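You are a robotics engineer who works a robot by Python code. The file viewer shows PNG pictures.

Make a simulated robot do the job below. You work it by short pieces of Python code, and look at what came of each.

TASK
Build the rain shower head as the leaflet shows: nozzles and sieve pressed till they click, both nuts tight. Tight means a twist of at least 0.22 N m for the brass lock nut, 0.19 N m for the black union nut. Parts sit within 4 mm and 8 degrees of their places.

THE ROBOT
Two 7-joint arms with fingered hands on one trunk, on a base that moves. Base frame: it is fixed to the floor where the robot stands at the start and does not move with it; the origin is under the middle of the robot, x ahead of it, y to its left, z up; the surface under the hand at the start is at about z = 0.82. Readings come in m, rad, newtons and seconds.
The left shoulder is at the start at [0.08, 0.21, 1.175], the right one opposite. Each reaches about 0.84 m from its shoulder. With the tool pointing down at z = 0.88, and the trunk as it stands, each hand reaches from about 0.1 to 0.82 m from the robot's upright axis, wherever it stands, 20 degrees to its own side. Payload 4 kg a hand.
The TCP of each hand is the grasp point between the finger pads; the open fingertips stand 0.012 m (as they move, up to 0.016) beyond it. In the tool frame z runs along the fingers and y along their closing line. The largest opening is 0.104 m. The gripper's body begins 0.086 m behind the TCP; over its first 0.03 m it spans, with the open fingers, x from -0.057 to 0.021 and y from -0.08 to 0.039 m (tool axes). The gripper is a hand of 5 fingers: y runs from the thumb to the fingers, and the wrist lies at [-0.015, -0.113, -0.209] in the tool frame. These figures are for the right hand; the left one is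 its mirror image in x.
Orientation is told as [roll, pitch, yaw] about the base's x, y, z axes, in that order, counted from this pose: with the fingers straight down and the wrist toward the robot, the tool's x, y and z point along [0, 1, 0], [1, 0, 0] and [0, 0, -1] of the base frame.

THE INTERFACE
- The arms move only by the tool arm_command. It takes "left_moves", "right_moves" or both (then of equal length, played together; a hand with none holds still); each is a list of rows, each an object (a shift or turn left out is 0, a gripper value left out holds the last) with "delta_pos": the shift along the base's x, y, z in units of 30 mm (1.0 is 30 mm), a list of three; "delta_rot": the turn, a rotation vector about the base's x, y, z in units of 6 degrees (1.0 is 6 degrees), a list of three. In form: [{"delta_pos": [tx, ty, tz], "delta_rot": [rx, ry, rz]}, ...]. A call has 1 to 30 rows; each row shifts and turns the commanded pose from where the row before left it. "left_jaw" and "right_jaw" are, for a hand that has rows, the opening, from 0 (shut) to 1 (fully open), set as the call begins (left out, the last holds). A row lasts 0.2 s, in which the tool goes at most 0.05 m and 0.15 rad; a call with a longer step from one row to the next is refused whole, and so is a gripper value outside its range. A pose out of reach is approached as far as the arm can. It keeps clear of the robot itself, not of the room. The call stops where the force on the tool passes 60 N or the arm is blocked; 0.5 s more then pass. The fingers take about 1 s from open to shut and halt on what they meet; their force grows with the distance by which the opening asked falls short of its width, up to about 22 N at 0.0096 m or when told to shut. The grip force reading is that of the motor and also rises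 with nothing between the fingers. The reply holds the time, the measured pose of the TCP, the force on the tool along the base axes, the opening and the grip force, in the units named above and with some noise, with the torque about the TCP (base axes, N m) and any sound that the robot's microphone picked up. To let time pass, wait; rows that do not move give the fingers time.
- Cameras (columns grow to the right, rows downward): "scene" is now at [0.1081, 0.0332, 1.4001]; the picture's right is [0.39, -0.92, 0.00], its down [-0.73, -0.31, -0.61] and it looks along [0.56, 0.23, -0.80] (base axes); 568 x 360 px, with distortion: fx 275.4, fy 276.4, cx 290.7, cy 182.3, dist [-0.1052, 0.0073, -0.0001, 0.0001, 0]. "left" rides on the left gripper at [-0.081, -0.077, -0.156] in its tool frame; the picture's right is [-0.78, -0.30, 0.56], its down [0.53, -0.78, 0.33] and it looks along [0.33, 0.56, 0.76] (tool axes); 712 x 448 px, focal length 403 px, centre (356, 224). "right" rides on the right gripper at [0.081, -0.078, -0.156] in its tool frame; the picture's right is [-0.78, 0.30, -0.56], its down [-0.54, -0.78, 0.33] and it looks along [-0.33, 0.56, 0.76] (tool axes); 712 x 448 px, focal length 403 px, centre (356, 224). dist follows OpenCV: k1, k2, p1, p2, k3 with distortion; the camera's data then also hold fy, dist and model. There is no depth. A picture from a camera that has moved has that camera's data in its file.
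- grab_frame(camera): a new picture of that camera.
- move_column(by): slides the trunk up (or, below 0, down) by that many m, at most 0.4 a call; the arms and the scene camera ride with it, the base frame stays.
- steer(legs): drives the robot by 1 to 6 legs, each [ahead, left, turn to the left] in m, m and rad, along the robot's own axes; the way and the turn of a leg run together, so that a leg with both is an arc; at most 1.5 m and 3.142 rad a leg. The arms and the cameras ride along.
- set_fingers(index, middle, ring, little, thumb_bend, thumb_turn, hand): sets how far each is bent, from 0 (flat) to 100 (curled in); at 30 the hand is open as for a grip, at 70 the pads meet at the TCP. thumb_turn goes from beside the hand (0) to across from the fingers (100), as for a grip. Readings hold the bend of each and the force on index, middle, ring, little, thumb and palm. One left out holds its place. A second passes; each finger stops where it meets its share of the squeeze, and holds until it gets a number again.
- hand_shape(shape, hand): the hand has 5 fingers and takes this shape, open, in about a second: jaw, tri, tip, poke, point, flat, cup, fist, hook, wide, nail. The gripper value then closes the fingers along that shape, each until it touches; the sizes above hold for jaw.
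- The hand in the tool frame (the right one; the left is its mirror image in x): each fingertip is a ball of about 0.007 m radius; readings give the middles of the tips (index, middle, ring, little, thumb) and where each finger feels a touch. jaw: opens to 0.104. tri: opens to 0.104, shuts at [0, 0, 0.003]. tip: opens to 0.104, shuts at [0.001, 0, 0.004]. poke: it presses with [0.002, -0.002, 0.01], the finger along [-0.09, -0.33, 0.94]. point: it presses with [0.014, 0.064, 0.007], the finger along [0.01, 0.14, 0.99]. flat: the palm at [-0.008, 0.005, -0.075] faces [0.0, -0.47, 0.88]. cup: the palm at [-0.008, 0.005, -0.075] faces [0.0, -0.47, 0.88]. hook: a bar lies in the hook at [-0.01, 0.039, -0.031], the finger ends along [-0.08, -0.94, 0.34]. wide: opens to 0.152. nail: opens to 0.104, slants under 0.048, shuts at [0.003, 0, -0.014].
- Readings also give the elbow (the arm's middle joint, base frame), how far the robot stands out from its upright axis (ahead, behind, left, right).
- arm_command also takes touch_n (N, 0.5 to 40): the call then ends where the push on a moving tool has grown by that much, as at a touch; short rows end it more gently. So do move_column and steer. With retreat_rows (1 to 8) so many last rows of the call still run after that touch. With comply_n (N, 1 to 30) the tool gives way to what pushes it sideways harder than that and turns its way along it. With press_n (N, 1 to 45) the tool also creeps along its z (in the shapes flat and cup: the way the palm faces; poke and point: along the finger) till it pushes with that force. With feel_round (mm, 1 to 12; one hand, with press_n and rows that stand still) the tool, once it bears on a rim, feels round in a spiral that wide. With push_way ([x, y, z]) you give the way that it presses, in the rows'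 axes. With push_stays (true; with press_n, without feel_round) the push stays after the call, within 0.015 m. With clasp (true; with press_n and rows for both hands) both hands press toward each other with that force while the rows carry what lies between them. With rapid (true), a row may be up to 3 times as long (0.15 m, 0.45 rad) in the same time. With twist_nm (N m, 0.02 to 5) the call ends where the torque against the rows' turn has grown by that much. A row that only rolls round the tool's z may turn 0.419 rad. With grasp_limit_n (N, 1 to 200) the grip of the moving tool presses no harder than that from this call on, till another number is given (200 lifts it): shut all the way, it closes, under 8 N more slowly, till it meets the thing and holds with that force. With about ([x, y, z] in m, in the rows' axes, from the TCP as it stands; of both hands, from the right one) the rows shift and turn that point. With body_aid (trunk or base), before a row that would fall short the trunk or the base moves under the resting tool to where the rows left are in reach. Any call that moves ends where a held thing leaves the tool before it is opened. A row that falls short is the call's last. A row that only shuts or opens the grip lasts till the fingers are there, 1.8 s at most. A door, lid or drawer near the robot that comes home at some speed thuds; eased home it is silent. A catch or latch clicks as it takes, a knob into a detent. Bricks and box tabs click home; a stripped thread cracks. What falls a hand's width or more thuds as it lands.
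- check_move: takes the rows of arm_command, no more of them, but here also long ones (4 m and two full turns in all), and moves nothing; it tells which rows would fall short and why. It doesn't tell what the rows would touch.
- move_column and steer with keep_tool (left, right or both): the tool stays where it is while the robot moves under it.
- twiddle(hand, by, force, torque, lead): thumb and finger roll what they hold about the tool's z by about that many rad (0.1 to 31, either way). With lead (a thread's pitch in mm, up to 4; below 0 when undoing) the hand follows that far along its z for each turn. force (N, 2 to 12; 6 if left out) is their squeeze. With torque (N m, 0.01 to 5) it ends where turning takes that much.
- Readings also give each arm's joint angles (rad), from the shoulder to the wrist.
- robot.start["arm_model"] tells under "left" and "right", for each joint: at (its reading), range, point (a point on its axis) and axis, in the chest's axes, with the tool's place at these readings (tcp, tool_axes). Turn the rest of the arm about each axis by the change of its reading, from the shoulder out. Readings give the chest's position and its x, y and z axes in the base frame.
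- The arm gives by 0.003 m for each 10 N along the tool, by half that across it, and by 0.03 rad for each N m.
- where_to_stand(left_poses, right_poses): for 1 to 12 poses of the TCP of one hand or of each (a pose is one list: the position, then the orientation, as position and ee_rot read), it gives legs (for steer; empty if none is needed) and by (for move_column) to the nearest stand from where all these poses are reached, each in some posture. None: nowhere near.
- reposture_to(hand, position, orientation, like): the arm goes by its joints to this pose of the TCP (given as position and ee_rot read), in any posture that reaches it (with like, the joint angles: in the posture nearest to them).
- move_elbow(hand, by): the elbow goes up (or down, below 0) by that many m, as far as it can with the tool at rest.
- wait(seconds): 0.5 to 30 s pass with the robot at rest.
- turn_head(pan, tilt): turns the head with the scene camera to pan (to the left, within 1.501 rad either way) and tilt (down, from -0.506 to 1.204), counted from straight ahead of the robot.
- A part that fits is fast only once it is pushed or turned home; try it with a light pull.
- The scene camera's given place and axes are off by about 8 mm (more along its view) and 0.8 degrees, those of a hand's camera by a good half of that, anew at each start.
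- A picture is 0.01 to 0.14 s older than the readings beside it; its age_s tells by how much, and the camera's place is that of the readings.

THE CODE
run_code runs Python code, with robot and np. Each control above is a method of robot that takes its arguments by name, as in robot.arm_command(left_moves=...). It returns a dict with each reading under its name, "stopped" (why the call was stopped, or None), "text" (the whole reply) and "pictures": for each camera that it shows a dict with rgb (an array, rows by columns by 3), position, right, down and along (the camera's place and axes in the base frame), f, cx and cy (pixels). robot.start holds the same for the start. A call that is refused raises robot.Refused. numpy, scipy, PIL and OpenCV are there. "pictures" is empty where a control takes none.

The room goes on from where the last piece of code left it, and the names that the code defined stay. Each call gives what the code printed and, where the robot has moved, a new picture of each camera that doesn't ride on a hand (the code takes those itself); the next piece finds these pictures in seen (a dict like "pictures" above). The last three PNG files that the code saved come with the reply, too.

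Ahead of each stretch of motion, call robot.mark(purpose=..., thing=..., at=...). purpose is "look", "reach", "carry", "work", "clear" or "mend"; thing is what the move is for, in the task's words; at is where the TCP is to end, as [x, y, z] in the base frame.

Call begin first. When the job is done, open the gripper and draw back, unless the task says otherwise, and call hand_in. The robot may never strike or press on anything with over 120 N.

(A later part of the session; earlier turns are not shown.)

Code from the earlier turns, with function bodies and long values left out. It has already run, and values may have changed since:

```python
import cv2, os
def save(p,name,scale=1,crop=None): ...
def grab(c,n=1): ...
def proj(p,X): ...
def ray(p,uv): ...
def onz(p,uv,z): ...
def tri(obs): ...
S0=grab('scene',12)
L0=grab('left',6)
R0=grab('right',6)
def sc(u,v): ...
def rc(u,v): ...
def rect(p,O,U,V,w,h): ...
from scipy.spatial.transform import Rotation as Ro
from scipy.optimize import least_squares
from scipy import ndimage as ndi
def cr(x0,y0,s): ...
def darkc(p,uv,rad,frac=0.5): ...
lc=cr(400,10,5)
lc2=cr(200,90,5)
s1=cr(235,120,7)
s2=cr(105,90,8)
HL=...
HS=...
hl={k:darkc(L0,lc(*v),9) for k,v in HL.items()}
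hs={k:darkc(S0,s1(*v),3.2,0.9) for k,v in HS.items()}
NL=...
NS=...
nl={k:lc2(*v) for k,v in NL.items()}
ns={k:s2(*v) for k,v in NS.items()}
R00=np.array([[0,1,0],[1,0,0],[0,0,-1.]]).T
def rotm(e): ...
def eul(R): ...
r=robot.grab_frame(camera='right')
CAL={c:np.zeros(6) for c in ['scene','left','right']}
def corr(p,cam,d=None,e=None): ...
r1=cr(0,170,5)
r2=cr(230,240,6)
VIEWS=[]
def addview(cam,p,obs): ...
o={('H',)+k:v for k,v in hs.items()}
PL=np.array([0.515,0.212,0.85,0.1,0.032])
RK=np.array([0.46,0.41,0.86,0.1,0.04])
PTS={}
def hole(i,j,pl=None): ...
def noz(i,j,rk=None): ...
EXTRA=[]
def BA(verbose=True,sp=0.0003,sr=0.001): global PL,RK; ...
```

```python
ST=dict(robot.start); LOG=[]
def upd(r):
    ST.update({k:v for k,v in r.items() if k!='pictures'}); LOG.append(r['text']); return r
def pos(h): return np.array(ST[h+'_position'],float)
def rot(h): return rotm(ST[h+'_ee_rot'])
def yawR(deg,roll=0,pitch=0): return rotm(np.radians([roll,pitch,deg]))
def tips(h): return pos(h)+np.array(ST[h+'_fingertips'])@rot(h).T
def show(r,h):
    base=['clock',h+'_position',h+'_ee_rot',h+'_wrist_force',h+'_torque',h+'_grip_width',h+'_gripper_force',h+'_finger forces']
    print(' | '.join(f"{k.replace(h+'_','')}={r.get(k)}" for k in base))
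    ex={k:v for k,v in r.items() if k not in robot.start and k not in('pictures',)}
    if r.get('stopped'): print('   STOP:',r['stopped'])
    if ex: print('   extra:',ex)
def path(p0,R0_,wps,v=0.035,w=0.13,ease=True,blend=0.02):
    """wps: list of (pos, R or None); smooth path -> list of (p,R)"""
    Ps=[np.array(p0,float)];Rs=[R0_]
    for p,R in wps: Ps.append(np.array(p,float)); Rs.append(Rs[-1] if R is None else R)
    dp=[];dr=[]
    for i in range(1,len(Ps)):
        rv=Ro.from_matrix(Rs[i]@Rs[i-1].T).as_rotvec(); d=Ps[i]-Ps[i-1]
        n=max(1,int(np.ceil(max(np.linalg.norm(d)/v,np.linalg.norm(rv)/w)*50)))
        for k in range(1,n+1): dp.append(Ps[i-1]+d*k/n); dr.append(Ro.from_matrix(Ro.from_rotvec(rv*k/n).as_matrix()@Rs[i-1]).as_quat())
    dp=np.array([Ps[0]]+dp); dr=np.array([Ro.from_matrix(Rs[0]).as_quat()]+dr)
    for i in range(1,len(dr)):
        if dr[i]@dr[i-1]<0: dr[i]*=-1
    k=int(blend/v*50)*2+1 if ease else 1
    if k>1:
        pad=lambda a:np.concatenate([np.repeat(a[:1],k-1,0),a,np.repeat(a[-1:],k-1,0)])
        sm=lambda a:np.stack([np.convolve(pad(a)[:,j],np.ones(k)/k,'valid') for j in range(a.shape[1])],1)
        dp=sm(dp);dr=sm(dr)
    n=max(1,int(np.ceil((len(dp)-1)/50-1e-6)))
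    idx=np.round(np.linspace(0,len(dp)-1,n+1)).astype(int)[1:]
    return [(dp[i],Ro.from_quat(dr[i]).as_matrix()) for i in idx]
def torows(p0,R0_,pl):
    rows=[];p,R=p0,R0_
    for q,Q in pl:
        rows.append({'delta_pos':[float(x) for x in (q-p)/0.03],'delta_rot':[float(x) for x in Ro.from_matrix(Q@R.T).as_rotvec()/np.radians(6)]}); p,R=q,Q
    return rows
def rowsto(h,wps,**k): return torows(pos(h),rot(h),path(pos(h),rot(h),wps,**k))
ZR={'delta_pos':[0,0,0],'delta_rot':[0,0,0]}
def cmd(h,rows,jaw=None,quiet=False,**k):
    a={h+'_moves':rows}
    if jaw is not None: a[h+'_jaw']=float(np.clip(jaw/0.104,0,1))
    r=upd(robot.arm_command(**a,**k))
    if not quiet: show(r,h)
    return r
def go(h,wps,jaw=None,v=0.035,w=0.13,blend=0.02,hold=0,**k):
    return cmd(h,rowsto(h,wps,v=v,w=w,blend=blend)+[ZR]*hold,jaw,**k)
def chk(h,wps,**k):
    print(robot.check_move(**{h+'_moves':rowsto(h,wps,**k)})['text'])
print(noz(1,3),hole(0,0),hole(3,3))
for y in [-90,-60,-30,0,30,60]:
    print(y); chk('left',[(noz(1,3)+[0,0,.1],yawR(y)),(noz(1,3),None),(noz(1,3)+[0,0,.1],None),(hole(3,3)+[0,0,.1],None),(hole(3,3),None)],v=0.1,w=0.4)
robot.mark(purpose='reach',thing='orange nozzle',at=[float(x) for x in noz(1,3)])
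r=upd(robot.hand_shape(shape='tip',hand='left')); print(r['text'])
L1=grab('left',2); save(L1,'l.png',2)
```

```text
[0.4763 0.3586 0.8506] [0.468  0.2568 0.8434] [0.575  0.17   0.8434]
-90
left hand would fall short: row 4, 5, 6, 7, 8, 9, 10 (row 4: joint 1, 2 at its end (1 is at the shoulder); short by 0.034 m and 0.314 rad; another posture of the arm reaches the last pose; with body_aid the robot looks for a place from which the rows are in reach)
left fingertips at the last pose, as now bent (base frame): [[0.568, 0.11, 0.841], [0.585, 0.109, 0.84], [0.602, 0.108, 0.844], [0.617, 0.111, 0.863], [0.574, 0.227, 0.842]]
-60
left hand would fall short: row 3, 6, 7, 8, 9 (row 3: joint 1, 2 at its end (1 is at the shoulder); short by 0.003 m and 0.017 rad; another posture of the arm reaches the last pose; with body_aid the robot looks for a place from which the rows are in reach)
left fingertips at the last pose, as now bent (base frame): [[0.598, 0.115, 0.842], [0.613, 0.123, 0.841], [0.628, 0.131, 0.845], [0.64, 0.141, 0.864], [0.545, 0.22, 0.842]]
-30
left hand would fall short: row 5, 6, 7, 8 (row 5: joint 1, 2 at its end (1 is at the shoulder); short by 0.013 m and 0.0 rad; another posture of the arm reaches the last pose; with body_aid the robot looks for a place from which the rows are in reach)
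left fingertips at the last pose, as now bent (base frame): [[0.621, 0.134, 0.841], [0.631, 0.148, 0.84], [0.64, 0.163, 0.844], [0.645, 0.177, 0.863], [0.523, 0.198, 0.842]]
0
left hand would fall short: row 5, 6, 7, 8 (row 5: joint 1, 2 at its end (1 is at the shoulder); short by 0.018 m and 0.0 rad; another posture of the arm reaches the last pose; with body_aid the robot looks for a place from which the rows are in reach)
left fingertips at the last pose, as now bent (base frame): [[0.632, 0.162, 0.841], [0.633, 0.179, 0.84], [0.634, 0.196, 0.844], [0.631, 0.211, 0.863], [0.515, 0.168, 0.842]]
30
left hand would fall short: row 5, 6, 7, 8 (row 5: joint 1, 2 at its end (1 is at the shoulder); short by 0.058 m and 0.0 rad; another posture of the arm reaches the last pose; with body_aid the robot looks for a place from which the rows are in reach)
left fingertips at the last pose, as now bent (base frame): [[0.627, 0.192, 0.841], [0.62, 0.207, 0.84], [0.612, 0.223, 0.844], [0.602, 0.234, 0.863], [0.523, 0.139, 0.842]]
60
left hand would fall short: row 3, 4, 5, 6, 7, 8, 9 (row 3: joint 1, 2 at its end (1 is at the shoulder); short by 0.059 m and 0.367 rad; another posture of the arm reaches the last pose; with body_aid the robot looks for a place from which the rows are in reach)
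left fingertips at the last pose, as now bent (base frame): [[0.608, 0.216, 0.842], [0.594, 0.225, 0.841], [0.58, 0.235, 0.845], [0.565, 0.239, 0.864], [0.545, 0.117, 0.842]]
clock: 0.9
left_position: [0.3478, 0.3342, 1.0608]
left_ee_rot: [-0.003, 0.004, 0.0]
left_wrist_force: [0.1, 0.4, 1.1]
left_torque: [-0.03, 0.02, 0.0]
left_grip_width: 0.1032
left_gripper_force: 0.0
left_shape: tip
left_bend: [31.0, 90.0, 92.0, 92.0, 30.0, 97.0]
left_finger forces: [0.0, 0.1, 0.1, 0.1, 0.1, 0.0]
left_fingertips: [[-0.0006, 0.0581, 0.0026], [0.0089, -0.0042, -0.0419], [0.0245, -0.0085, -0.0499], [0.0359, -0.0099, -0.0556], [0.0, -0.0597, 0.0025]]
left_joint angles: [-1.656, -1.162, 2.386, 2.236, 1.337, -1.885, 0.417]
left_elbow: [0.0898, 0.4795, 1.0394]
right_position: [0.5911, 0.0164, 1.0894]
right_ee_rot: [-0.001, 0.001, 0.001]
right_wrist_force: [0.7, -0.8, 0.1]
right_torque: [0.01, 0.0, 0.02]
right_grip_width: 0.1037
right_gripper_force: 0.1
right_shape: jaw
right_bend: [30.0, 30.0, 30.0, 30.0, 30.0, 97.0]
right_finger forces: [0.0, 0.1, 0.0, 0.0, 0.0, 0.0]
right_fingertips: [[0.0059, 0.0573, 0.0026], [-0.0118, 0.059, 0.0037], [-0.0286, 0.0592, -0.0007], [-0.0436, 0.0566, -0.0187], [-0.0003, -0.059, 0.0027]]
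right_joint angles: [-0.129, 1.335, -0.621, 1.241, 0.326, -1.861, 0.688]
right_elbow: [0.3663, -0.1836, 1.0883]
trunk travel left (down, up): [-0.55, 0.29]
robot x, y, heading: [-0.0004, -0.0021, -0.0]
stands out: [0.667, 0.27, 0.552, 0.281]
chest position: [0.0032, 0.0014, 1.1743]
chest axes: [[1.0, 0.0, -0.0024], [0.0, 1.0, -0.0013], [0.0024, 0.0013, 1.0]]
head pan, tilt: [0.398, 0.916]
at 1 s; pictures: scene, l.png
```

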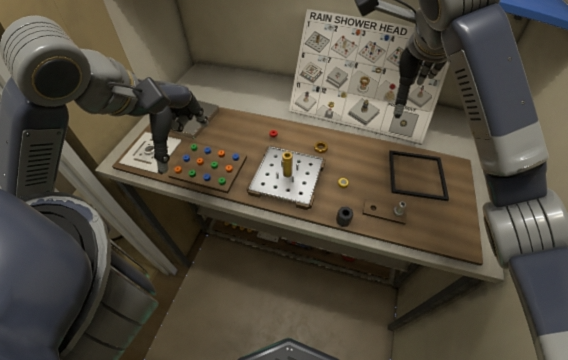

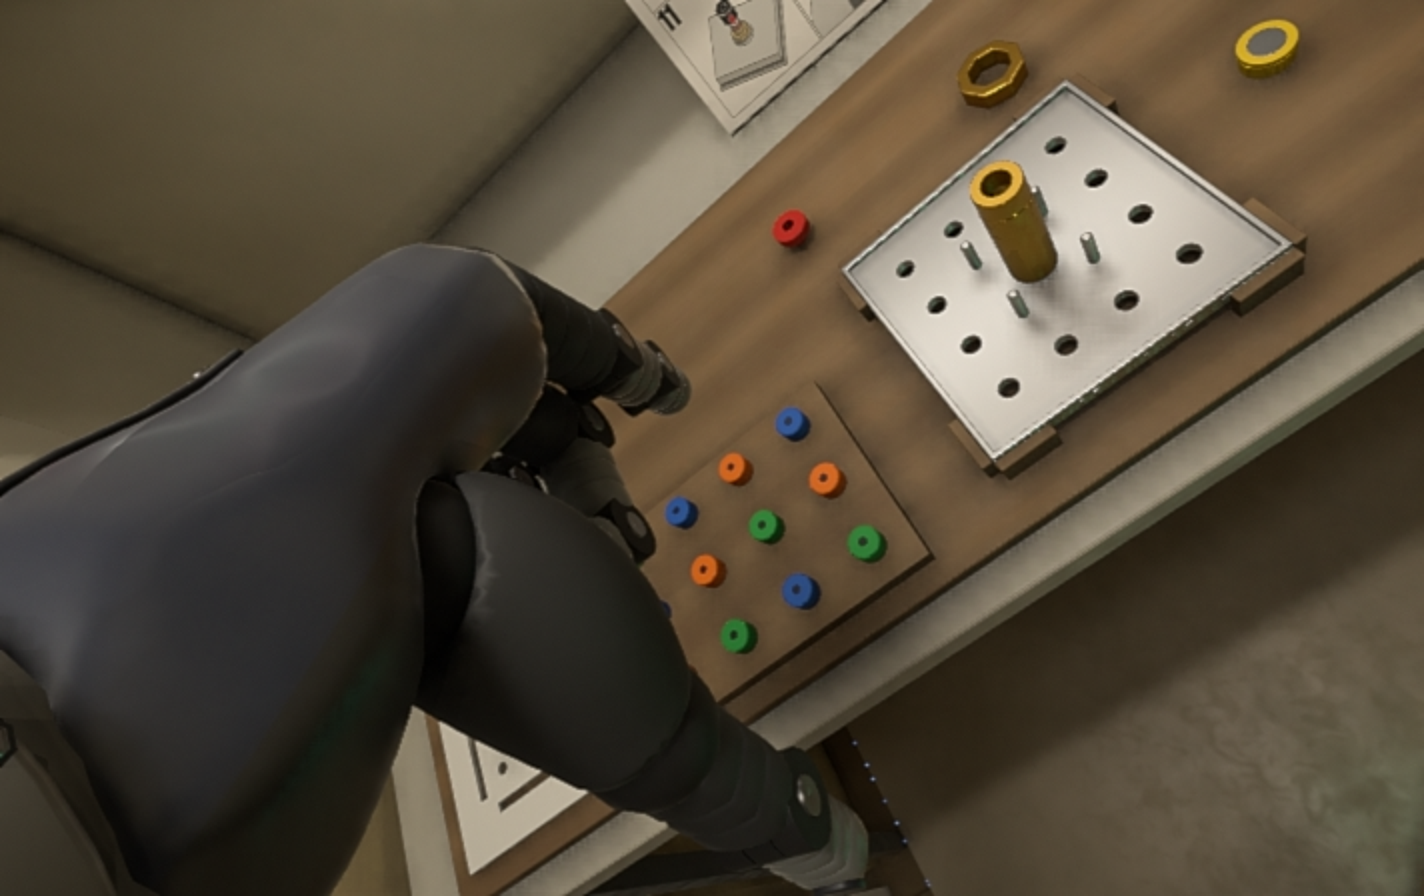

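```python
AM=robot.start['arm_model']
def fk(h,q,allp=False):
    m=AM[h]; R=np.eye(3); t=np.zeros(3); pts=[]
    for a,p,q0,qi in zip(m['axis'],m['point'],m['at'],q):
        a=np.array(a);a=a/np.linalg.norm(a);p=np.array(p)
        pts.append(R@p+t)
        Ri=Ro.from_rotvec(a*(qi-q0)).as_matrix(); t=R@(p-Ri@p)+t; R=R@Ri
    C=np.array(ST['chest axes']).T; c=np.array(ST['chest position'])
    u,s,vt=np.linalg.svd(C@R@np.array(m['tool_axes']).T)
    P_=c+C@(R@np.array(m['tcp'])+t)
    if allp: return P_,u@vt,c+np.array(pts)@C.T
    return P_,u@vt
def ik(h,p,R,q0,wq=0.003):
    rg=np.array(AM[h]['range']); q0=np.array(q0,float)
    def f(q):
        P_,Q=fk(h,q); return np.concatenate([P_-p,0.2*Ro.from_matrix(Q@R.T).as_rotvec(),wq*(q-q0)])
    s=least_squares(f,np.clip(q0,rg[:,0]+.02,rg[:,1]-.02),bounds=(rg[:,0],rg[:,1]))
    return s.x,np.linalg.norm(s.fun[:6])
print(fk('left',ST['left_joint angles'],True)); print(fk('right',ST['right_joint angles'],True))
print(np.array(AM['left']['range']))
for name,p in [('n13',noz(1,3)),('n00',noz(0,0)),('h33',hole(3,3)),('h00',hole(0,0)),('h03',hole(0,3)),('white',np.array([.45,.62,.85])),('cover',np.array([.61,.61,.85]))]:
    for y in [-120,-90,-45,0,45,90]:
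        q,e=ik('left',p,yawR(y),[0.7,1.0,-0.6,1.6,0,-1.4,0],0.002)
        print(name,y,np.round(q,2),round(e,4),np.round(fk('left',q,True)[2][3],2))
```

```text
(array([0.3459, 0.3322, 1.0619]), array([[-0.0014,  1.    ,  0.0003],
       [ 1.    ,  0.0014, -0.0016],
       [-0.0016,  0.0003, -1.    ]]), array([[0.0804, 0.2099, 1.2444],
       [0.0804, 0.2099, 1.1744],
       [0.0874, 0.2921, 1.1387],
       [0.0896, 0.4795, 1.0418],
       [0.1285, 0.4255, 1.1138],
       [0.2323, 0.3473, 1.2711],
       [0.2745, 0.3473, 1.2151]]))
(array([0.5891, 0.0143, 1.0904]), array([[ 0.0003,  1.    , -0.001 ],
       [ 1.    , -0.0003, -0.0019],
       [-0.0019, -0.001 , -1.    ]]), array([[ 0.0804, -0.2101,  1.2444],
       [ 0.0804, -0.2101,  1.1744],
       [ 0.1672, -0.1989,  1.1533],
       [ 0.3674, -0.1847,  1.0885],
       [ 0.3902, -0.1246,  1.1626],
       [ 0.4758, -0.0002,  1.2997],
       [ 0.5179, -0.0004,  1.2438]]))
[[-1.8675  1.8675]
 [-1.1519  2.1642]
 [-2.5656  2.5656]
 [ 0.0349  2.5656]
 [-2.8623  2.8623]
 [-2.0071  2.0071]
 [-3.002   3.002 ]]
n13 -120 [ 0.82  1.11 -0.99  0.81  1.39 -2.01 -2.13] 0.0001 [0.25 0.41 1.03]
n13 -90 [ 0.8   0.86 -0.47  1.04  1.02 -2.01 -1.72] 0.0001 [0.22 0.37 0.97]
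n13 -45 [ 0.94  0.6  -0.45  1.46  0.89 -1.72 -1.05] 0.0 [0.17 0.34 0.92]
n13 0 [ 0.94  0.38 -0.51  1.78  0.42 -1.49 -0.3 ] 0.0 [0.13 0.29 0.89]
n13 45 [ 0.71  0.35 -0.55  1.83 -0.19 -1.6   0.59] 0.0 [0.14 0.27 0.89]
n13 90 [ 0.44  0.54 -0.48  1.56 -0.45 -2.    1.36] 0.0 [0.2  0.28 0.91]
n00 -120 [ 1.03  1.26 -1.27  0.62  1.54 -2.01 -2.46] 0.0002 [0.21 0.46 1.08]
n00 -90 [ 1.1   1.04 -0.73  0.81  1.2  -2.01 -2.  ] 0.0001 [0.18 0.44 1.01]
n00 -45 [ 1.12  0.73 -0.32  1.23  0.9  -1.86 -1.36] 0.0 [0.16 0.38 0.94]
n00 0 [ 1.16  0.47 -0.34  1.63  0.61 -1.57 -0.66] 0.0 [0.12 0.32 0.9 ]
n00 45 [ 0.99  0.35 -0.37  1.8   0.01 -1.49  0.19] 0.0 [0.12 0.28 0.89]
n00 90 [ 0.76  0.47 -0.4   1.64 -0.43 -1.8   1.04] 0.0 [0.16 0.3  0.9 ]
h33 -120 [ 0.15  1.16 -0.27  0.41  0.81 -1.89 -2.04] 0.0002 [0.34 0.25 1.04]
h33 -90 [ 0.31  0.93 -0.39  0.86  0.97 -1.72 -1.47] 0.0001 [0.3  0.29 0.98]
h33 -45 [ 0.49  0.69 -0.6   1.34  0.78 -1.39 -0.62] 0.0 [0.23 0.3  0.93]
h33 0 [ 0.42  0.58 -0.69  1.55  0.18 -1.37  0.32] 0.0 [0.21 0.28 0.91]
h33 45 [ 0.13  0.67 -0.62  1.39 -0.23 -1.71  1.15] 0.0 [0.25 0.24 0.93]
h33 90 [-0.12  0.9  -0.41  0.93 -0.31 -2.01  1.82] 0.0001 [0.3  0.19 0.97]
h00 -120 [ 0.7   0.92 -0.85  1.09  1.28 -2.01 -1.86] 0.0001 [0.25 0.37 0.98]
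h00 -90 [ 0.71  0.69 -0.54  1.32  1.05 -1.94 -1.48] 0.0 [0.21 0.33 0.93]
h00 -45 [ 0.87  0.44 -0.6   1.69  0.8  -1.64 -0.83] 0.0 [0.15 0.3  0.9 ]
h00 0 [ 0.78  0.23 -0.63  1.94  0.21 -1.48 -0.07] 0.0 [0.11 0.26 0.88]
h00 45 [ 0.51  0.3  -0.69  1.88 -0.34 -1.72  0.86] 0.0 [0.14 0.26 0.88]
h00 90 [-0.29  0.48  0.16  1.56 -0.8  -2.01  1.36] 0.0001 [0.2  0.17 0.9 ]
h03 -120 [ 0.4   0.82 -0.58  1.13  1.09 -2.01 -1.71] 0.0001 [0.27 0.3  0.96]
h03 -90 [ 0.54  0.66 -0.61  1.39  1.05 -1.8  -1.27] 0.0 [0.22 0.31 0.93]
h03 -45 [ 0.71  0.43 -0.74  1.76  0.69 -1.52 -0.56] 0.0 [0.16 0.29 0.9 ]
h03 0 [ 0.56  0.28 -0.78  1.92  0.03 -1.49  0.28] 0.0 [0.13 0.26 0.88]
h03 45 [ 0.22  0.42 -0.74  1.76 -0.35 -1.87  1.15] 0.0 [0.18 0.25 0.89]
h03 90 [-0.7   0.63  0.45  1.4  -0.99 -2.01  1.49] 0.0001 [0.2  0.1  0.92]
white -120 [ 0.86  1.4  -0.26  0.03  0.39 -1.87 -2.94] 0.0504 [0.27 0.43 1.1 ]
white -90 [ 0.94  1.39 -0.13  0.03  0.51 -1.79 -2.49] 0.0394 [0.25 0.45 1.1 ]
white -45 [ 1.03  1.29 -0.04  0.16  0.67 -1.62 -1.83] 0.0003 [0.22 0.45 1.07]
white 0 [ 1.14  0.86 -0.23  0.99  0.69 -1.43 -0.91] 0.0001 [0.17 0.41 0.96]
white 45 [ 1.08  0.69 -0.31  1.29  0.19 -1.3   0.03] 0.0 [0.16 0.37 0.93]
white 90 [ 0.88  0.76 -0.33  1.18 -0.3  -1.53  0.93] 0.0 [0.2  0.36 0.94]
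cover -120 [ 0.69  1.42 -0.22  0.03  0.44 -1.61 -2.79] 0.1194 [0.3  0.4  1.11]
cover -90 [ 0.76  1.41 -0.09  0.03  0.56 -1.5  -2.34] 0.1021 [0.29 0.41 1.11]
cover -45 [ 0.81  1.37  0.01  0.03  0.64 -1.25 -1.72] 0.0541 [0.28 0.42 1.1 ]
cover 0 [ 0.79  1.34 -0.05  0.07  0.58 -0.99 -0.98] 0.0004 [0.28 0.41 1.09]
cover 45 [ 0.75  1.08 -0.37  0.6   0.16 -1.02  0.28] 0.0001 [0.26 0.39 1.02]
cover 90 [ 0.52  1.36 -0.6   0.03 -0.03 -1.13  1.27] 0.0008 [0.33 0.36 1.1 ]
at 1 s; pictures: none, as the robot has not moved
```

```python
q0=np.array(ST['left_joint angles'])
for y in [-35,0]:
  for like in [[1.2,1.0,-0.7,1.6,0.8,-1.8,-0.5]]:
    q1,e=ik('left',np.array([0.46,0.36,0.99]),yawR(y),like,0.002); print(y,np.round(q1,2),e)
    for t in np.linspace(0,1,11):
        P_,Q,pts=fk('left',q0+(q1-q0)*t,True); print(round(t,1),np.round(P_,2),np.round(Q[:,2],2),'elbow',np.round(pts[3],2),'wrist',np.round(pts[5],2))
# could the present family do the job?
for name,p in [('n13',noz(1,3)),('h33',hole(3,3)),('h00',hole(0,0)),('white',np.array([.45,.62,.85])),('cover',np.array([.61,.61,.85]))]:
    for y in [-45,0,45]:
        q,e=ik('left',p,yawR(y),q0,0.002)
        print(name,y,np.round(q,2),round(e,4),np.round(fk('left',q,True)[2][3],2))
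```

```text
-35 [ 1.1   0.91 -0.61  1.67  1.14 -1.83 -0.54] 6.652797499537113e-06
0.0 [0.35 0.33 1.06] [ 0. -0. -1.] elbow [0.09 0.48 1.04] wrist [0.23 0.35 1.27]
0.1 [0.3  0.35 0.97] [-0.24 -0.21 -0.95] elbow [0.02 0.44 0.99] wrist [0.24 0.4  1.2 ]
0.2 [0.25 0.31 0.9 ] [-0.36 -0.44 -0.82] elbow [-0.03  0.38  0.95] wrist [0.22 0.42 1.12]
0.3 [0.24 0.25 0.86] [-0.38 -0.64 -0.67] elbow [-0.04  0.31  0.92] wrist [0.22 0.41 1.04]
0.4 [0.26 0.19 0.86] [-0.35 -0.76 -0.55] elbow [-0.02  0.25  0.89] wrist [0.23 0.38 1.  ]
0.5 [0.31 0.15 0.88] [-0.29 -0.81 -0.51] elbow [0.03 0.21 0.88] wrist [0.26 0.36 0.99]
0.6 [0.37 0.14 0.92] [-0.21 -0.81 -0.55] elbow [0.09 0.2  0.87] wrist [0.31 0.35 1.01]
0.7 [0.42 0.16 0.96] [-0.11 -0.74 -0.67] elbow [0.15 0.22 0.88] wrist [0.35 0.36 1.05]
0.8 [0.45 0.2  0.98] [-0.01 -0.57 -0.82] elbow [0.19 0.27 0.9 ] wrist [0.37 0.38 1.11]
0.9 [0.47 0.27 0.99] [ 0.05 -0.32 -0.95] elbow [0.2  0.35 0.93] wrist [0.38 0.41 1.16]
1.0 [0.46 0.36 0.99] [-0.  0. -1.] elbow [0.17 0.42 0.98] wrist [0.38 0.44 1.2 ]
0 [ 1.07  0.82 -0.64  1.91  0.74 -1.82  0.03] 1.737348539793244e-05
0.0 [0.35 0.33 1.06] [ 0. -0. -1.] elbow [0.09 0.48 1.04] wrist [0.23 0.35 1.27]
0.1 [0.3  0.35 0.97] [-0.22 -0.19 -0.96] elbow [0.02 0.44 1.  ] wrist [0.23 0.39 1.2 ]
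0.2 [0.26 0.32 0.9 ] [-0.34 -0.42 -0.84] elbow [-0.03  0.39  0.96] wrist [0.22 0.4  1.12]
0.3 [0.24 0.26 0.86] [-0.36 -0.61 -0.71] elbow [-0.04  0.32  0.92] wrist [0.21 0.39 1.06]
0.4 [0.26 0.21 0.85] [-0.33 -0.73 -0.6 ] elbow [-0.03  0.26  0.9 ] wrist [0.22 0.37 1.02]
0.5 [0.3  0.16 0.87] [-0.27 -0.79 -0.55] elbow [0.01 0.21 0.88] wrist [0.25 0.34 1.01]
0.6 [0.36 0.15 0.9 ] [-0.19 -0.79 -0.58] elbow [0.07 0.2  0.87] wrist [0.29 0.33 1.03]
0.7 [0.41 0.17 0.94] [-0.1  -0.72 -0.68] elbow [0.13 0.22 0.88] wrist [0.32 0.34 1.07]
0.8 [0.45 0.21 0.97] [-0.   -0.57 -0.82] elbow [0.17 0.26 0.89] wrist [0.34 0.35 1.13]
0.9 [0.47 0.27 0.99] [ 0.05 -0.32 -0.95] elbow [0.19 0.33 0.92] wrist [0.35 0.36 1.17]
1.0 [0.46 0.36 0.99] [-0. -0. -1.] elbow [0.17 0.4  0.96] wrist [0.35 0.37 1.2 ]
n13 -45 [-1.85 -0.84  2.05  1.46  1.26 -1.43 -0.89] 0.0 [0.12 0.42 0.97]
n13 0 [-1.69 -0.75  1.82  1.78  0.71 -1.25  0.08] 0.0 [0.09 0.41 0.95]
n13 45 [-1.87 -0.96  1.58  1.84  0.36 -1.52  1.26] 0.003 [0.13 0.45 1.  ]
h33 -45 [-1.87 -0.83  1.57  1.69  1.13 -0.77 -0.48] 0.0825 [0.13 0.43 0.97]
h33 0 [-1.87 -0.56  1.57  1.82  0.29 -0.91  0.5 ] 0.079 [0.11 0.37 0.92]
h33 45 [-1.87 -0.14  1.57  1.86 -0.45 -1.14  1.12] 0.1117 [0.07 0.26 0.88]
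h00 -45 [-1.87 -0.76  1.86  1.69  1.13 -1.32 -0.61] 0.0 [0.12 0.41 0.95]
h00 0 [-1.81 -0.7   1.64  1.94  0.48 -1.3   0.43] 0.0001 [0.11 0.4  0.94]
h00 45 [-1.87 -0.49  1.57  2.   -0.09 -1.59  1.15] 0.032 [0.1  0.35 0.91]
white -45 [-1.87 -1.15  2.31  0.6   1.39 -1.53 -1.62] 0.0232 [0.14 0.47 1.04]
white 0 [-1.72 -1.01  2.23  0.99  1.16 -1.22 -0.74] 0.0001 [0.1  0.46 1.  ]
white 45 [-1.67 -0.93  2.05  1.29  0.58 -1.16  0.4 ] 0.0 [0.09 0.45 0.99]
cover -45 [-1.87 -1.15  1.94  0.79  1.71 -1.01 -1.48] 0.1038 [0.14 0.47 1.05]
cover 0 [-1.87 -1.15  1.85  0.88  1.43 -0.73 -0.58] 0.0592 [0.14 0.48 1.05]
cover 45 [-1.87 -1.15  1.74  1.05  0.73 -0.77  0.71] 0.0581 [0.14 0.48 1.05]
at 1 s; pictures: none, as the robot has not moved
```

```python
tp=np.array([0.44,0.355,1.03]); q1,e=ik('left',tp,yawR(-20),[1.1,0.9,-0.7,1.8,0.9,-1.8,-0.3],0.002); print(q1,e)
robot.mark(purpose='reach',thing='orange nozzle',at=[float(x) for x in noz(1,3)])
try:
    r=upd(robot.reposture_to(hand='left',position=[float(x) for x in tp],orientation=[0,0,float(np.radians(-20))],like=[float(x) for x in q1])); print(r['text'])
    L1=grab('left',4); save(L1,'l.png',2)
except robot.Refused as ex: print('refused',ex)
```

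```text
[ 1.1109  0.955  -0.5746  1.84    1.0799 -1.8967 -0.2029] 5.698948826232299e-06
refused it found no way there; nothing moved
at 1 s; pictures: scene
```

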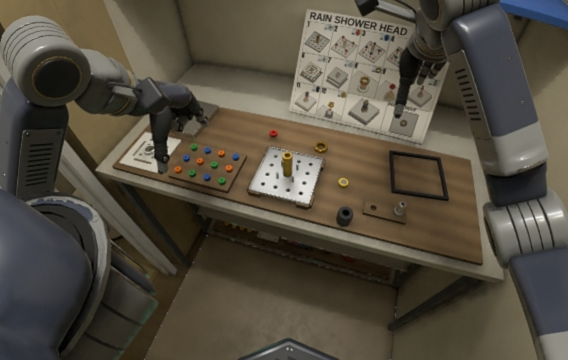

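```python
def segd(P_,a,b):
    t=np.clip((P_-a)@(b-a)/((b-a)@(b-a)),0,1); return np.linalg.norm(P_-a-t*(b-a))
p0=pos('left'); out=[]
for x in [0.36,0.42,0.47]:
  for yy in [0.3,0.36]:
    for z in [0.90,0.94,0.98]:
      for y in [-20,10]:
        for like in [[1.1,0.8,-0.6,1.8,0.9,-1.8,-0.3],[0.3,0.5,0.3,2.0,0.0,-1.8,0.0],[-0.2,0.5,0.9,2.0,-0.4,-1.8,0.0]]:
            tp=np.array([x,yy,z]); q1,e=ik('left',tp,yawR(y),like,0.002)
            if e>0.001: continue
            Ps=np.array([fk('left',q0+(q1-q0)*t)[0] for t in np.linspace(0,1,13)])
            out.append((z-Ps[:,2].min(),max(segd(P_,p0,tp) for P_ in Ps),x,yy,z,y,np.round(q1,2),np.round(Ps[Ps[:,2].argmin()],2)))
for zz in [0.9,0.94,0.98]:
    for o in sorted([o for o in out if o[4]==zz],key=lambda o:o[0])[:7]: print(round(o[0],3),round(o[1],3),*o[2:])
```

```text
0.047 0.104 0.36 0.3 0.9 10 [-0.33  0.09  0.83  2.34  0.14 -1.79 -0.27] [0.28 0.31 0.85]
0.056 0.111 0.36 0.36 0.9 10 [-0.15  0.28  0.95  2.23  0.17 -1.86 -0.58] [0.28 0.33 0.84]
0.062 0.145 0.36 0.3 0.9 -20 [ 0.15  0.23  0.57  2.2   0.49 -2.01 -0.78] [0.25 0.27 0.84]
0.063 0.212 0.36 0.36 0.9 -20 [ 1.37  0.36 -0.6   2.05  0.82 -1.87 -0.67] [0.23 0.21 0.84]
0.065 0.158 0.36 0.3 0.9 -20 [ 0.37  0.2   0.33  2.2   0.53 -1.98 -0.73] [0.23 0.26 0.83]
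0.065 0.193 0.36 0.3 0.9 -20 [ 1.27  0.24 -0.65  2.2   0.69 -1.87 -0.57] [0.21 0.21 0.83]
0.069 0.225 0.42 0.3 0.9 -20 [ 1.17  0.42 -0.74  2.02  0.71 -1.73 -0.41] [0.22 0.22 0.83]
0.075 0.115 0.36 0.3 0.94 10 [-0.43  0.42  1.    2.37 -0.09 -2.01 -0.52] [0.29 0.29 0.86]
0.084 0.194 0.36 0.3 0.94 -20 [ 1.26  0.43 -0.66  2.22  0.84 -1.94 -0.37] [0.21 0.22 0.86]
0.086 0.217 0.36 0.36 0.94 -20 [ 1.35  0.51 -0.58  2.07  0.93 -1.94 -0.52] [0.22 0.22 0.85]
0.086 0.193 0.36 0.3 0.94 -20 [ 1.07  0.38 -0.44  2.22  0.77 -2.01 -0.44] [0.2  0.24 0.85]
0.087 0.193 0.36 0.3 0.94 -20 [ 1.07  0.38 -0.44  2.22  0.76 -2.01 -0.44] [0.2  0.24 0.85]
0.089 0.216 0.36 0.36 0.94 -20 [ 1.19  0.47 -0.4   2.07  0.86 -2.01 -0.57] [0.21 0.24 0.85]
0.089 0.216 0.36 0.36 0.94 -20 [ 1.19  0.47 -0.39  2.07  0.86 -2.01 -0.57] [0.21 0.24 0.85]
0.104 0.199 0.36 0.3 0.98 -20 [ 1.22  0.62 -0.61  2.23  0.99 -2.01 -0.19] [0.21 0.24 0.88]
0.104 0.199 0.36 0.3 0.98 -20 [ 1.22  0.62 -0.61  2.23  0.99 -2.01 -0.19] [0.21 0.24 0.88]
0.104 0.199 0.36 0.3 0.98 -20 [ 1.22  0.62 -0.61  2.23  0.99 -2.01 -0.19] [0.21 0.24 0.88]
0.109 0.226 0.36 0.36 0.98 -20 [ 1.3   0.66 -0.53  2.08  1.05 -2.01 -0.38] [0.23 0.21 0.87]
0.109 0.226 0.36 0.36 0.98 -20 [ 1.3   0.66 -0.53  2.08  1.05 -2.01 -0.38] [0.23 0.21 0.87]
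0.109 0.226 0.36 0.36 0.98 -20 [ 1.3   0.66 -0.53  2.08  1.05 -2.01 -0.38] [0.23 0.21 0.87]
0.109 0.204 0.36 0.3 0.98 10 [ 1.26  0.66 -0.86  2.38  0.65 -2.01  0.36] [0.21 0.23 0.87]
at 1 s; pictures: none, as the robot has not moved
```

```python
robot.mark(purpose='reach',thing='orange nozzle',at=[float(x) for x in noz(1,3)])
r=upd(robot.move_column(by=0.10)); show(r,'left'); print(r['chest position'],r['left_joint angles'])
L1=grab('left',4); S1=grab('scene',6)
done=False
for tp,y in [(np.array([0.43,0.34,0.985]),-10),(np.array([0.40,0.32,0.98]),0),(np.array([0.37,0.31,0.98]),10)]:
    for like in [[1.0,0.4,-0.6,1.9,0.6,-1.7,-0.3],[0.4,0.3,0.1,2.0,0.4,-1.8,-0.3],[-0.2,0.3,0.8,2.0,0.1,-1.8,-0.3]]:
        q1,e=ik('left',tp,yawR(y),like,0.002)
        try:
            r=upd(robot.reposture_to(hand='left',position=[float(x) for x in tp],orientation=[0,0,float(np.radians(y))],like=[float(x) for x in q1])); show(r,'left'); print(r['left_joint angles'],r['left_elbow']); done=True
            L2=grab('left',4); save(L2,'l.png',2); break
        except robot.Refused as ex: print('refused',tp,q1,ex)
    if done: break
```

```text
clock=2.7 | position=[0.3479, 0.3342, 1.1604] | ee_rot=[-0.003, 0.004, 0.0] | wrist_force=[0.6, 0.7, -0.5] | torque=[0.02, 0.03, 0.0] | grip_width=0.1039 | gripper_force=0.1 | finger forces=[0.1, 0.1, 0.0, 0.0, 0.1, 0.0]
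[0.0025, 0.0022, 1.2751] [-1.656, -1.157, 2.384, 2.238, 1.335, -1.885, 0.417]
clock=8.8 | position=[0.4309, 0.3387, 0.9867] | ee_rot=[-0.001, 0.0, -0.171] | wrist_force=[-0.3, 0.4, -0.5] | torque=[0.03, 0.01, -0.01] | grip_width=0.1039 | gripper_force=0.0 | finger forces=[0.1, 0.0, 0.0, 0.0, 0.0, 0.0]
[1.037, 0.356, -0.508, 1.967, 0.565, -1.696, -0.438] [0.1159, 0.2918, 0.9887]
at 9 s; pictures: scene, l.png
```

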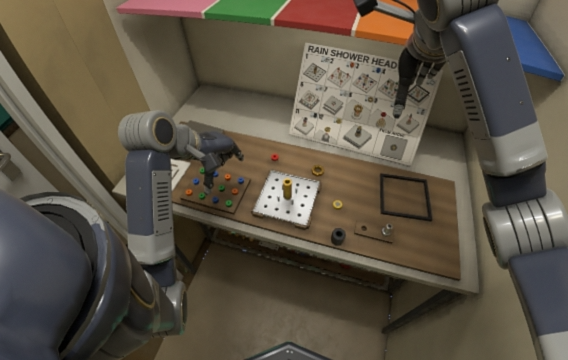

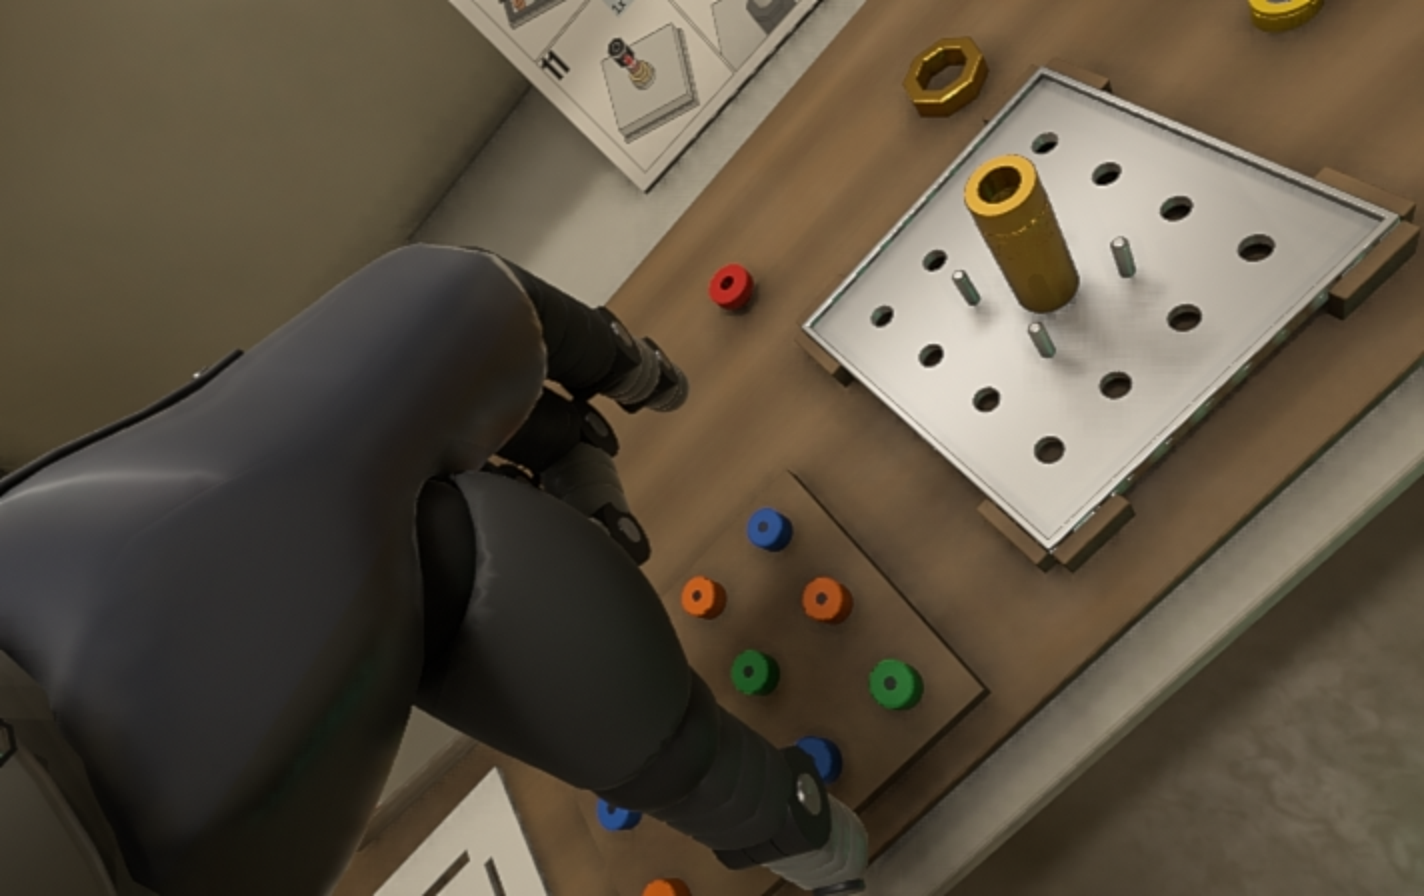

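```python
COL={(2,2):'o',(1,1):'o',(1,3):'o',(0,0):'o',(2,1):'b',(2,3):'b',(1,0):'b',(0,2):'b',(2,0):'g',(1,2):'g',(0,1):'g',(0,3):'g'}
INRACK=set(COL); EMPTY={(i,j) for i in range(4) for j in range(4) if i in(0,3) or j in (0,3)}
def chroma(a,c):
    a=a.astype(float); R_,G,B=a[...,0],a[...,1],a[...,2]
    return {'o':R_-G*1.4,'b':B-R_,'g':G-R_,'r':R_-1.5*G}[c]
def patch(p,X,half,res,z=None):
    """top-down resample round world point X (rows: -x, cols: -y)"""
    n=int(round(2*half/res))+1; t=np.linspace(half,-half,n)
    A,B=np.meshgrid(t,t,indexing='ij'); W=np.stack([X[0]+A,X[1]+B,np.full_like(A,X[2])],-1)
    uv=proj(p,W).astype(np.float32)
    return cv2.remap(p['rgb'],uv[...,0],uv[...,1],cv2.INTER_CUBIC),W
def inview(q,X,m=12):
    u=proj(q,X); return m<u[0]<q['rgb'].shape[1]-m and m<u[1]<q['rgb'].shape[0]-m and (X-q['position'])@q['along']>0
def findhole(q,X,search=0.009):
    if not inview(q,X): return None
    im,W=patch(q,X,0.016,0.0002); g=im.astype(float).mean(2)
    bg=np.percentile(g,70)
    if bg<90: return None
    m=ndi.binary_fill_holes(g<bg*0.68); lab,n=ndi.label(m); best=None
    for k in range(1,n+1):
        mk=lab==k; ar=mk.sum()*0.2**2
        if not 50<ar<115: continue
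        P_=W[mk]; c=P_.mean(0); ev=np.linalg.eigvalsh(np.cov(P_[:,:2].T))
        if ev[1]/ev[0]>1.2 or np.linalg.norm(c-X)>search or abs(ar/(4*np.pi*np.sqrt(ev[0]*ev[1])*1e6)-1)>0.02: continue
        best=(proj(q,c),c,2*np.sqrt(ar/np.pi))
    return best
def finddot(q,X,col,search=0.009):
    if not inview(q,X): return None
    im,W=patch(q,X,0.016,0.0002); g=ndi.gaussian_filter(chroma(im,col),1.5)
    hi=np.percentile(g,93)
    if hi<12: return None
    m=g>hi*0.62; f=ndi.binary_fill_holes(m)&~m; lab,n=ndi.label(f); best=None
    for k in range(1,n+1):
        mk=lab==k; ar=mk.sum()*0.04
        if not 4<ar<45: continue
        c=W[mk].mean(0)
        if np.linalg.norm(c-X)>search: continue
        # refine on brightness of the main channel
        ch=im[...,{'o':0,'b':2,'g':1,'r':0}[col]].astype(float)
        for it in range(3):
            d=np.linalg.norm(W-c,axis=-1); bg=np.median(ch[(d>0.0035)&(d<0.0052)]); mm=d<0.0035
            lo=ch[mm].min(); w=np.clip((bg-ch[mm])/(bg-lo+1e-6)*2-0.4,0,1)
            if w.sum()>0 and bg-lo>15: c=(W[mm]*w[:,None]).sum(0)/w.sum()
        best=(proj(q,c),c,2*np.sqrt(ar/np.pi))
    return best
def detect(cam,p,draw=None,search=0.009):
    q=corr(p,cam); o={}
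    for k in EMPTY:
        f=findhole(q,hole(*k),search)
        if f: o[('H',)+k]=f[0]
    for k in INRACK:
        f=finddot(q,noz(*k),COL[k],search)
        if f: o[('N',)+k]=f[0]
    if draw:
        im=cv2.resize(p['rgb'],None,fx=2,fy=2,interpolation=cv2.INTER_CUBIC)
        for k,u in o.items(): cv2.drawMarker(im,(int(round(u[0]*2+.5)),int(round(u[1]*2+.5))),(255,0,255),cv2.MARKER_CROSS,9,1)
        save(im,draw)
    return o
for p in [L0,L1,L2]:
    o=detect('left',p); print(len(o),sorted(o))
o0=detect('left',L0)
print({k:np.round(o0[k]-VIEWS[0][2][k],2) for k in o0 if k in VIEWS[0][2]})
VIEWS[0][2].update(o0)
addview('left',L1,detect('left',L1,'l1.png')); addview('left',L2,detect('left',L2,'l.png'))
S2=grab('scene',6)
for p in [S1]:
    q=corr(p,'scene'); addview('scene',p,{('H',)+k:darkc(p,proj(q,hole(*k)),2.8,0.9) for k in hs if k!=(3,2)})
BA()
print([round(findhole(corr(L2,'left'),hole(*k))[2],2) for k in [(0,0),(0,1),(0,2),(0,3),(1,0)]])
```

```text
18 [('H', 0, 0), ('H', 0, 1), ('H', 0, 2), ('H', 0, 3), ('H', 1, 0), ('H', 1, 3), ('H', 2, 0), ('H', 2, 3), ('H', 3, 0), ('H', 3, 1), ('H', 3, 3), ('N', 0, 1), ('N', 0, 2), ('N', 0, 3), ('N', 1, 2), ('N', 1, 3), ('N', 2, 1), ('N', 2, 3)]
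17 [('H', 0, 0), ('H', 0, 1), ('H', 0, 2), ('H', 0, 3), ('H', 1, 0), ('H', 1, 3), ('H', 2, 0), ('H', 2, 3), ('H', 3, 0), ('H', 3, 1), ('H', 3, 3), ('N', 0, 1), ('N', 0, 2), ('N', 0, 3), ('N', 1, 0), ('N', 1, 2), ('N', 2, 3)]
16 [('H', 0, 0), ('H', 0, 1), ('H', 0, 2), ('H', 0, 3), ('H', 1, 0), ('H', 1, 3), ('H', 2, 0), ('H', 2, 3), ('H', 3, 0), ('H', 3, 1), ('H', 3, 3), ('N', 0, 3), ('N', 1, 2), ('N', 1, 3), ('N', 2, 2), ('N', 2, 3)]
{('H', 0, 1): array([-0.02, -0.06]), ('H', 0, 0): array([-0.05,  0.01]), ('H', 3, 1): array([-0.04, -0.03]), ('H', 0, 3): array([-0.04, -0.04]), ('H', 2, 0): array([-0.04, -0.01]), ('H', 3, 0): array([-0.04, -0.07]), ('H', 2, 3): array([-0.04, -0.06]), ('H', 0, 2): array([-0.08,  0.01]), ('H', 3, 3): array([-0.07, -0.02]), ('H', 1, 0): array([-0.08,  0.02]), ('H', 1, 3): array([-0.04, -0.02]), ('N', 0, 1): array([-0.04, -0.21]), ('N', 1, 2): array([-0.23, -0.1 ]), ('N', 2, 1): array([-0.09, -0.1 ]), ('N', 0, 3): array([-0.1 ,  0.11]), ('N', 2, 3): array([-0.09, -0.02]), ('N', 0, 2): array([-0.17, -0.06]), ('N', 1, 3): array([-0.02, -0.1 ])}
cost 12.85387407602878
scene [-0.0009  0.0012  0.0133 -0.0001  0.0022 -0.0003]
left [-0.0046  0.0012  0.0023 -0.0082  0.0098 -0.0026]
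right [ 0.0002  0.0022 -0.0031 -0.0029 -0.0007 -0.0005]
PL [0.5181 0.2149 0.847  0.1045 0.0321] [0.0023 0.0022 0.0032 0.0042 0.0001]
RK [0.4664 0.4214 0.8545 0.1043 0.0422] [0.0027 0.0026 0.0035 0.0047 0.0002]
c00 [0.4351 0.2816 0.8489] [0.0805 0.0124 0.1827]
c03 [0.452  0.1319 0.8483] [0.0836 0.0586 0.172 ]
c30 [0.5874 0.2977 0.8473] [0.1292 0.0168 0.1518]
c33 [0.6003 0.1482 0.8501] [0.0025 0.0022 0.0035]
g1 [ 0.7136 -0.014   0.8378] [0.004  0.0028 0.0058]
g2 [ 0.7416 -0.1514  0.8426] [0.0048 0.004  0.0059]
g4 [ 0.5722 -0.0432  0.8422] [0.0027 0.0026 0.0045]
nut [0.6473 0.1696 0.8442] [0.0026 0.0023 0.0036]
red [0.6423 0.3123 0.8472] [0.0061 0.0028 0.0065]
sieve [0.5504 0.077  0.8447] [0.0024 0.0022 0.0035]
tube [0.5177 0.2149 0.9155] [0.0035 0.0022 0.0043]
left rms 0.08 [-0.0001 -0.0001 -0.0001 -0.0008  0.0007 -0.0001] {}
scene rms 0.1 [-0.      0.     -0.      0.0002  0.0002  0.0001] {}
right rms 0.12 [-0.     -0.      0.     -0.      0.0001 -0.    ] {}
left rms 0.05 [-0.0001  0.0001  0.      0.0004  0.0005  0.0004] {}
left rms 0.05 [ 0.0002  0.0001  0.0001 -0.     -0.0009 -0.0001] {}
scene rms 0.07 [ 0.     -0.      0.     -0.0002 -0.0002 -0.0001] {}
[np.float64(10.59), np.float64(10.64), np.float64(10.6), np.float64(10.65), np.float64(10.53)]
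at 9 s; pictures: l1.png, l.png
```

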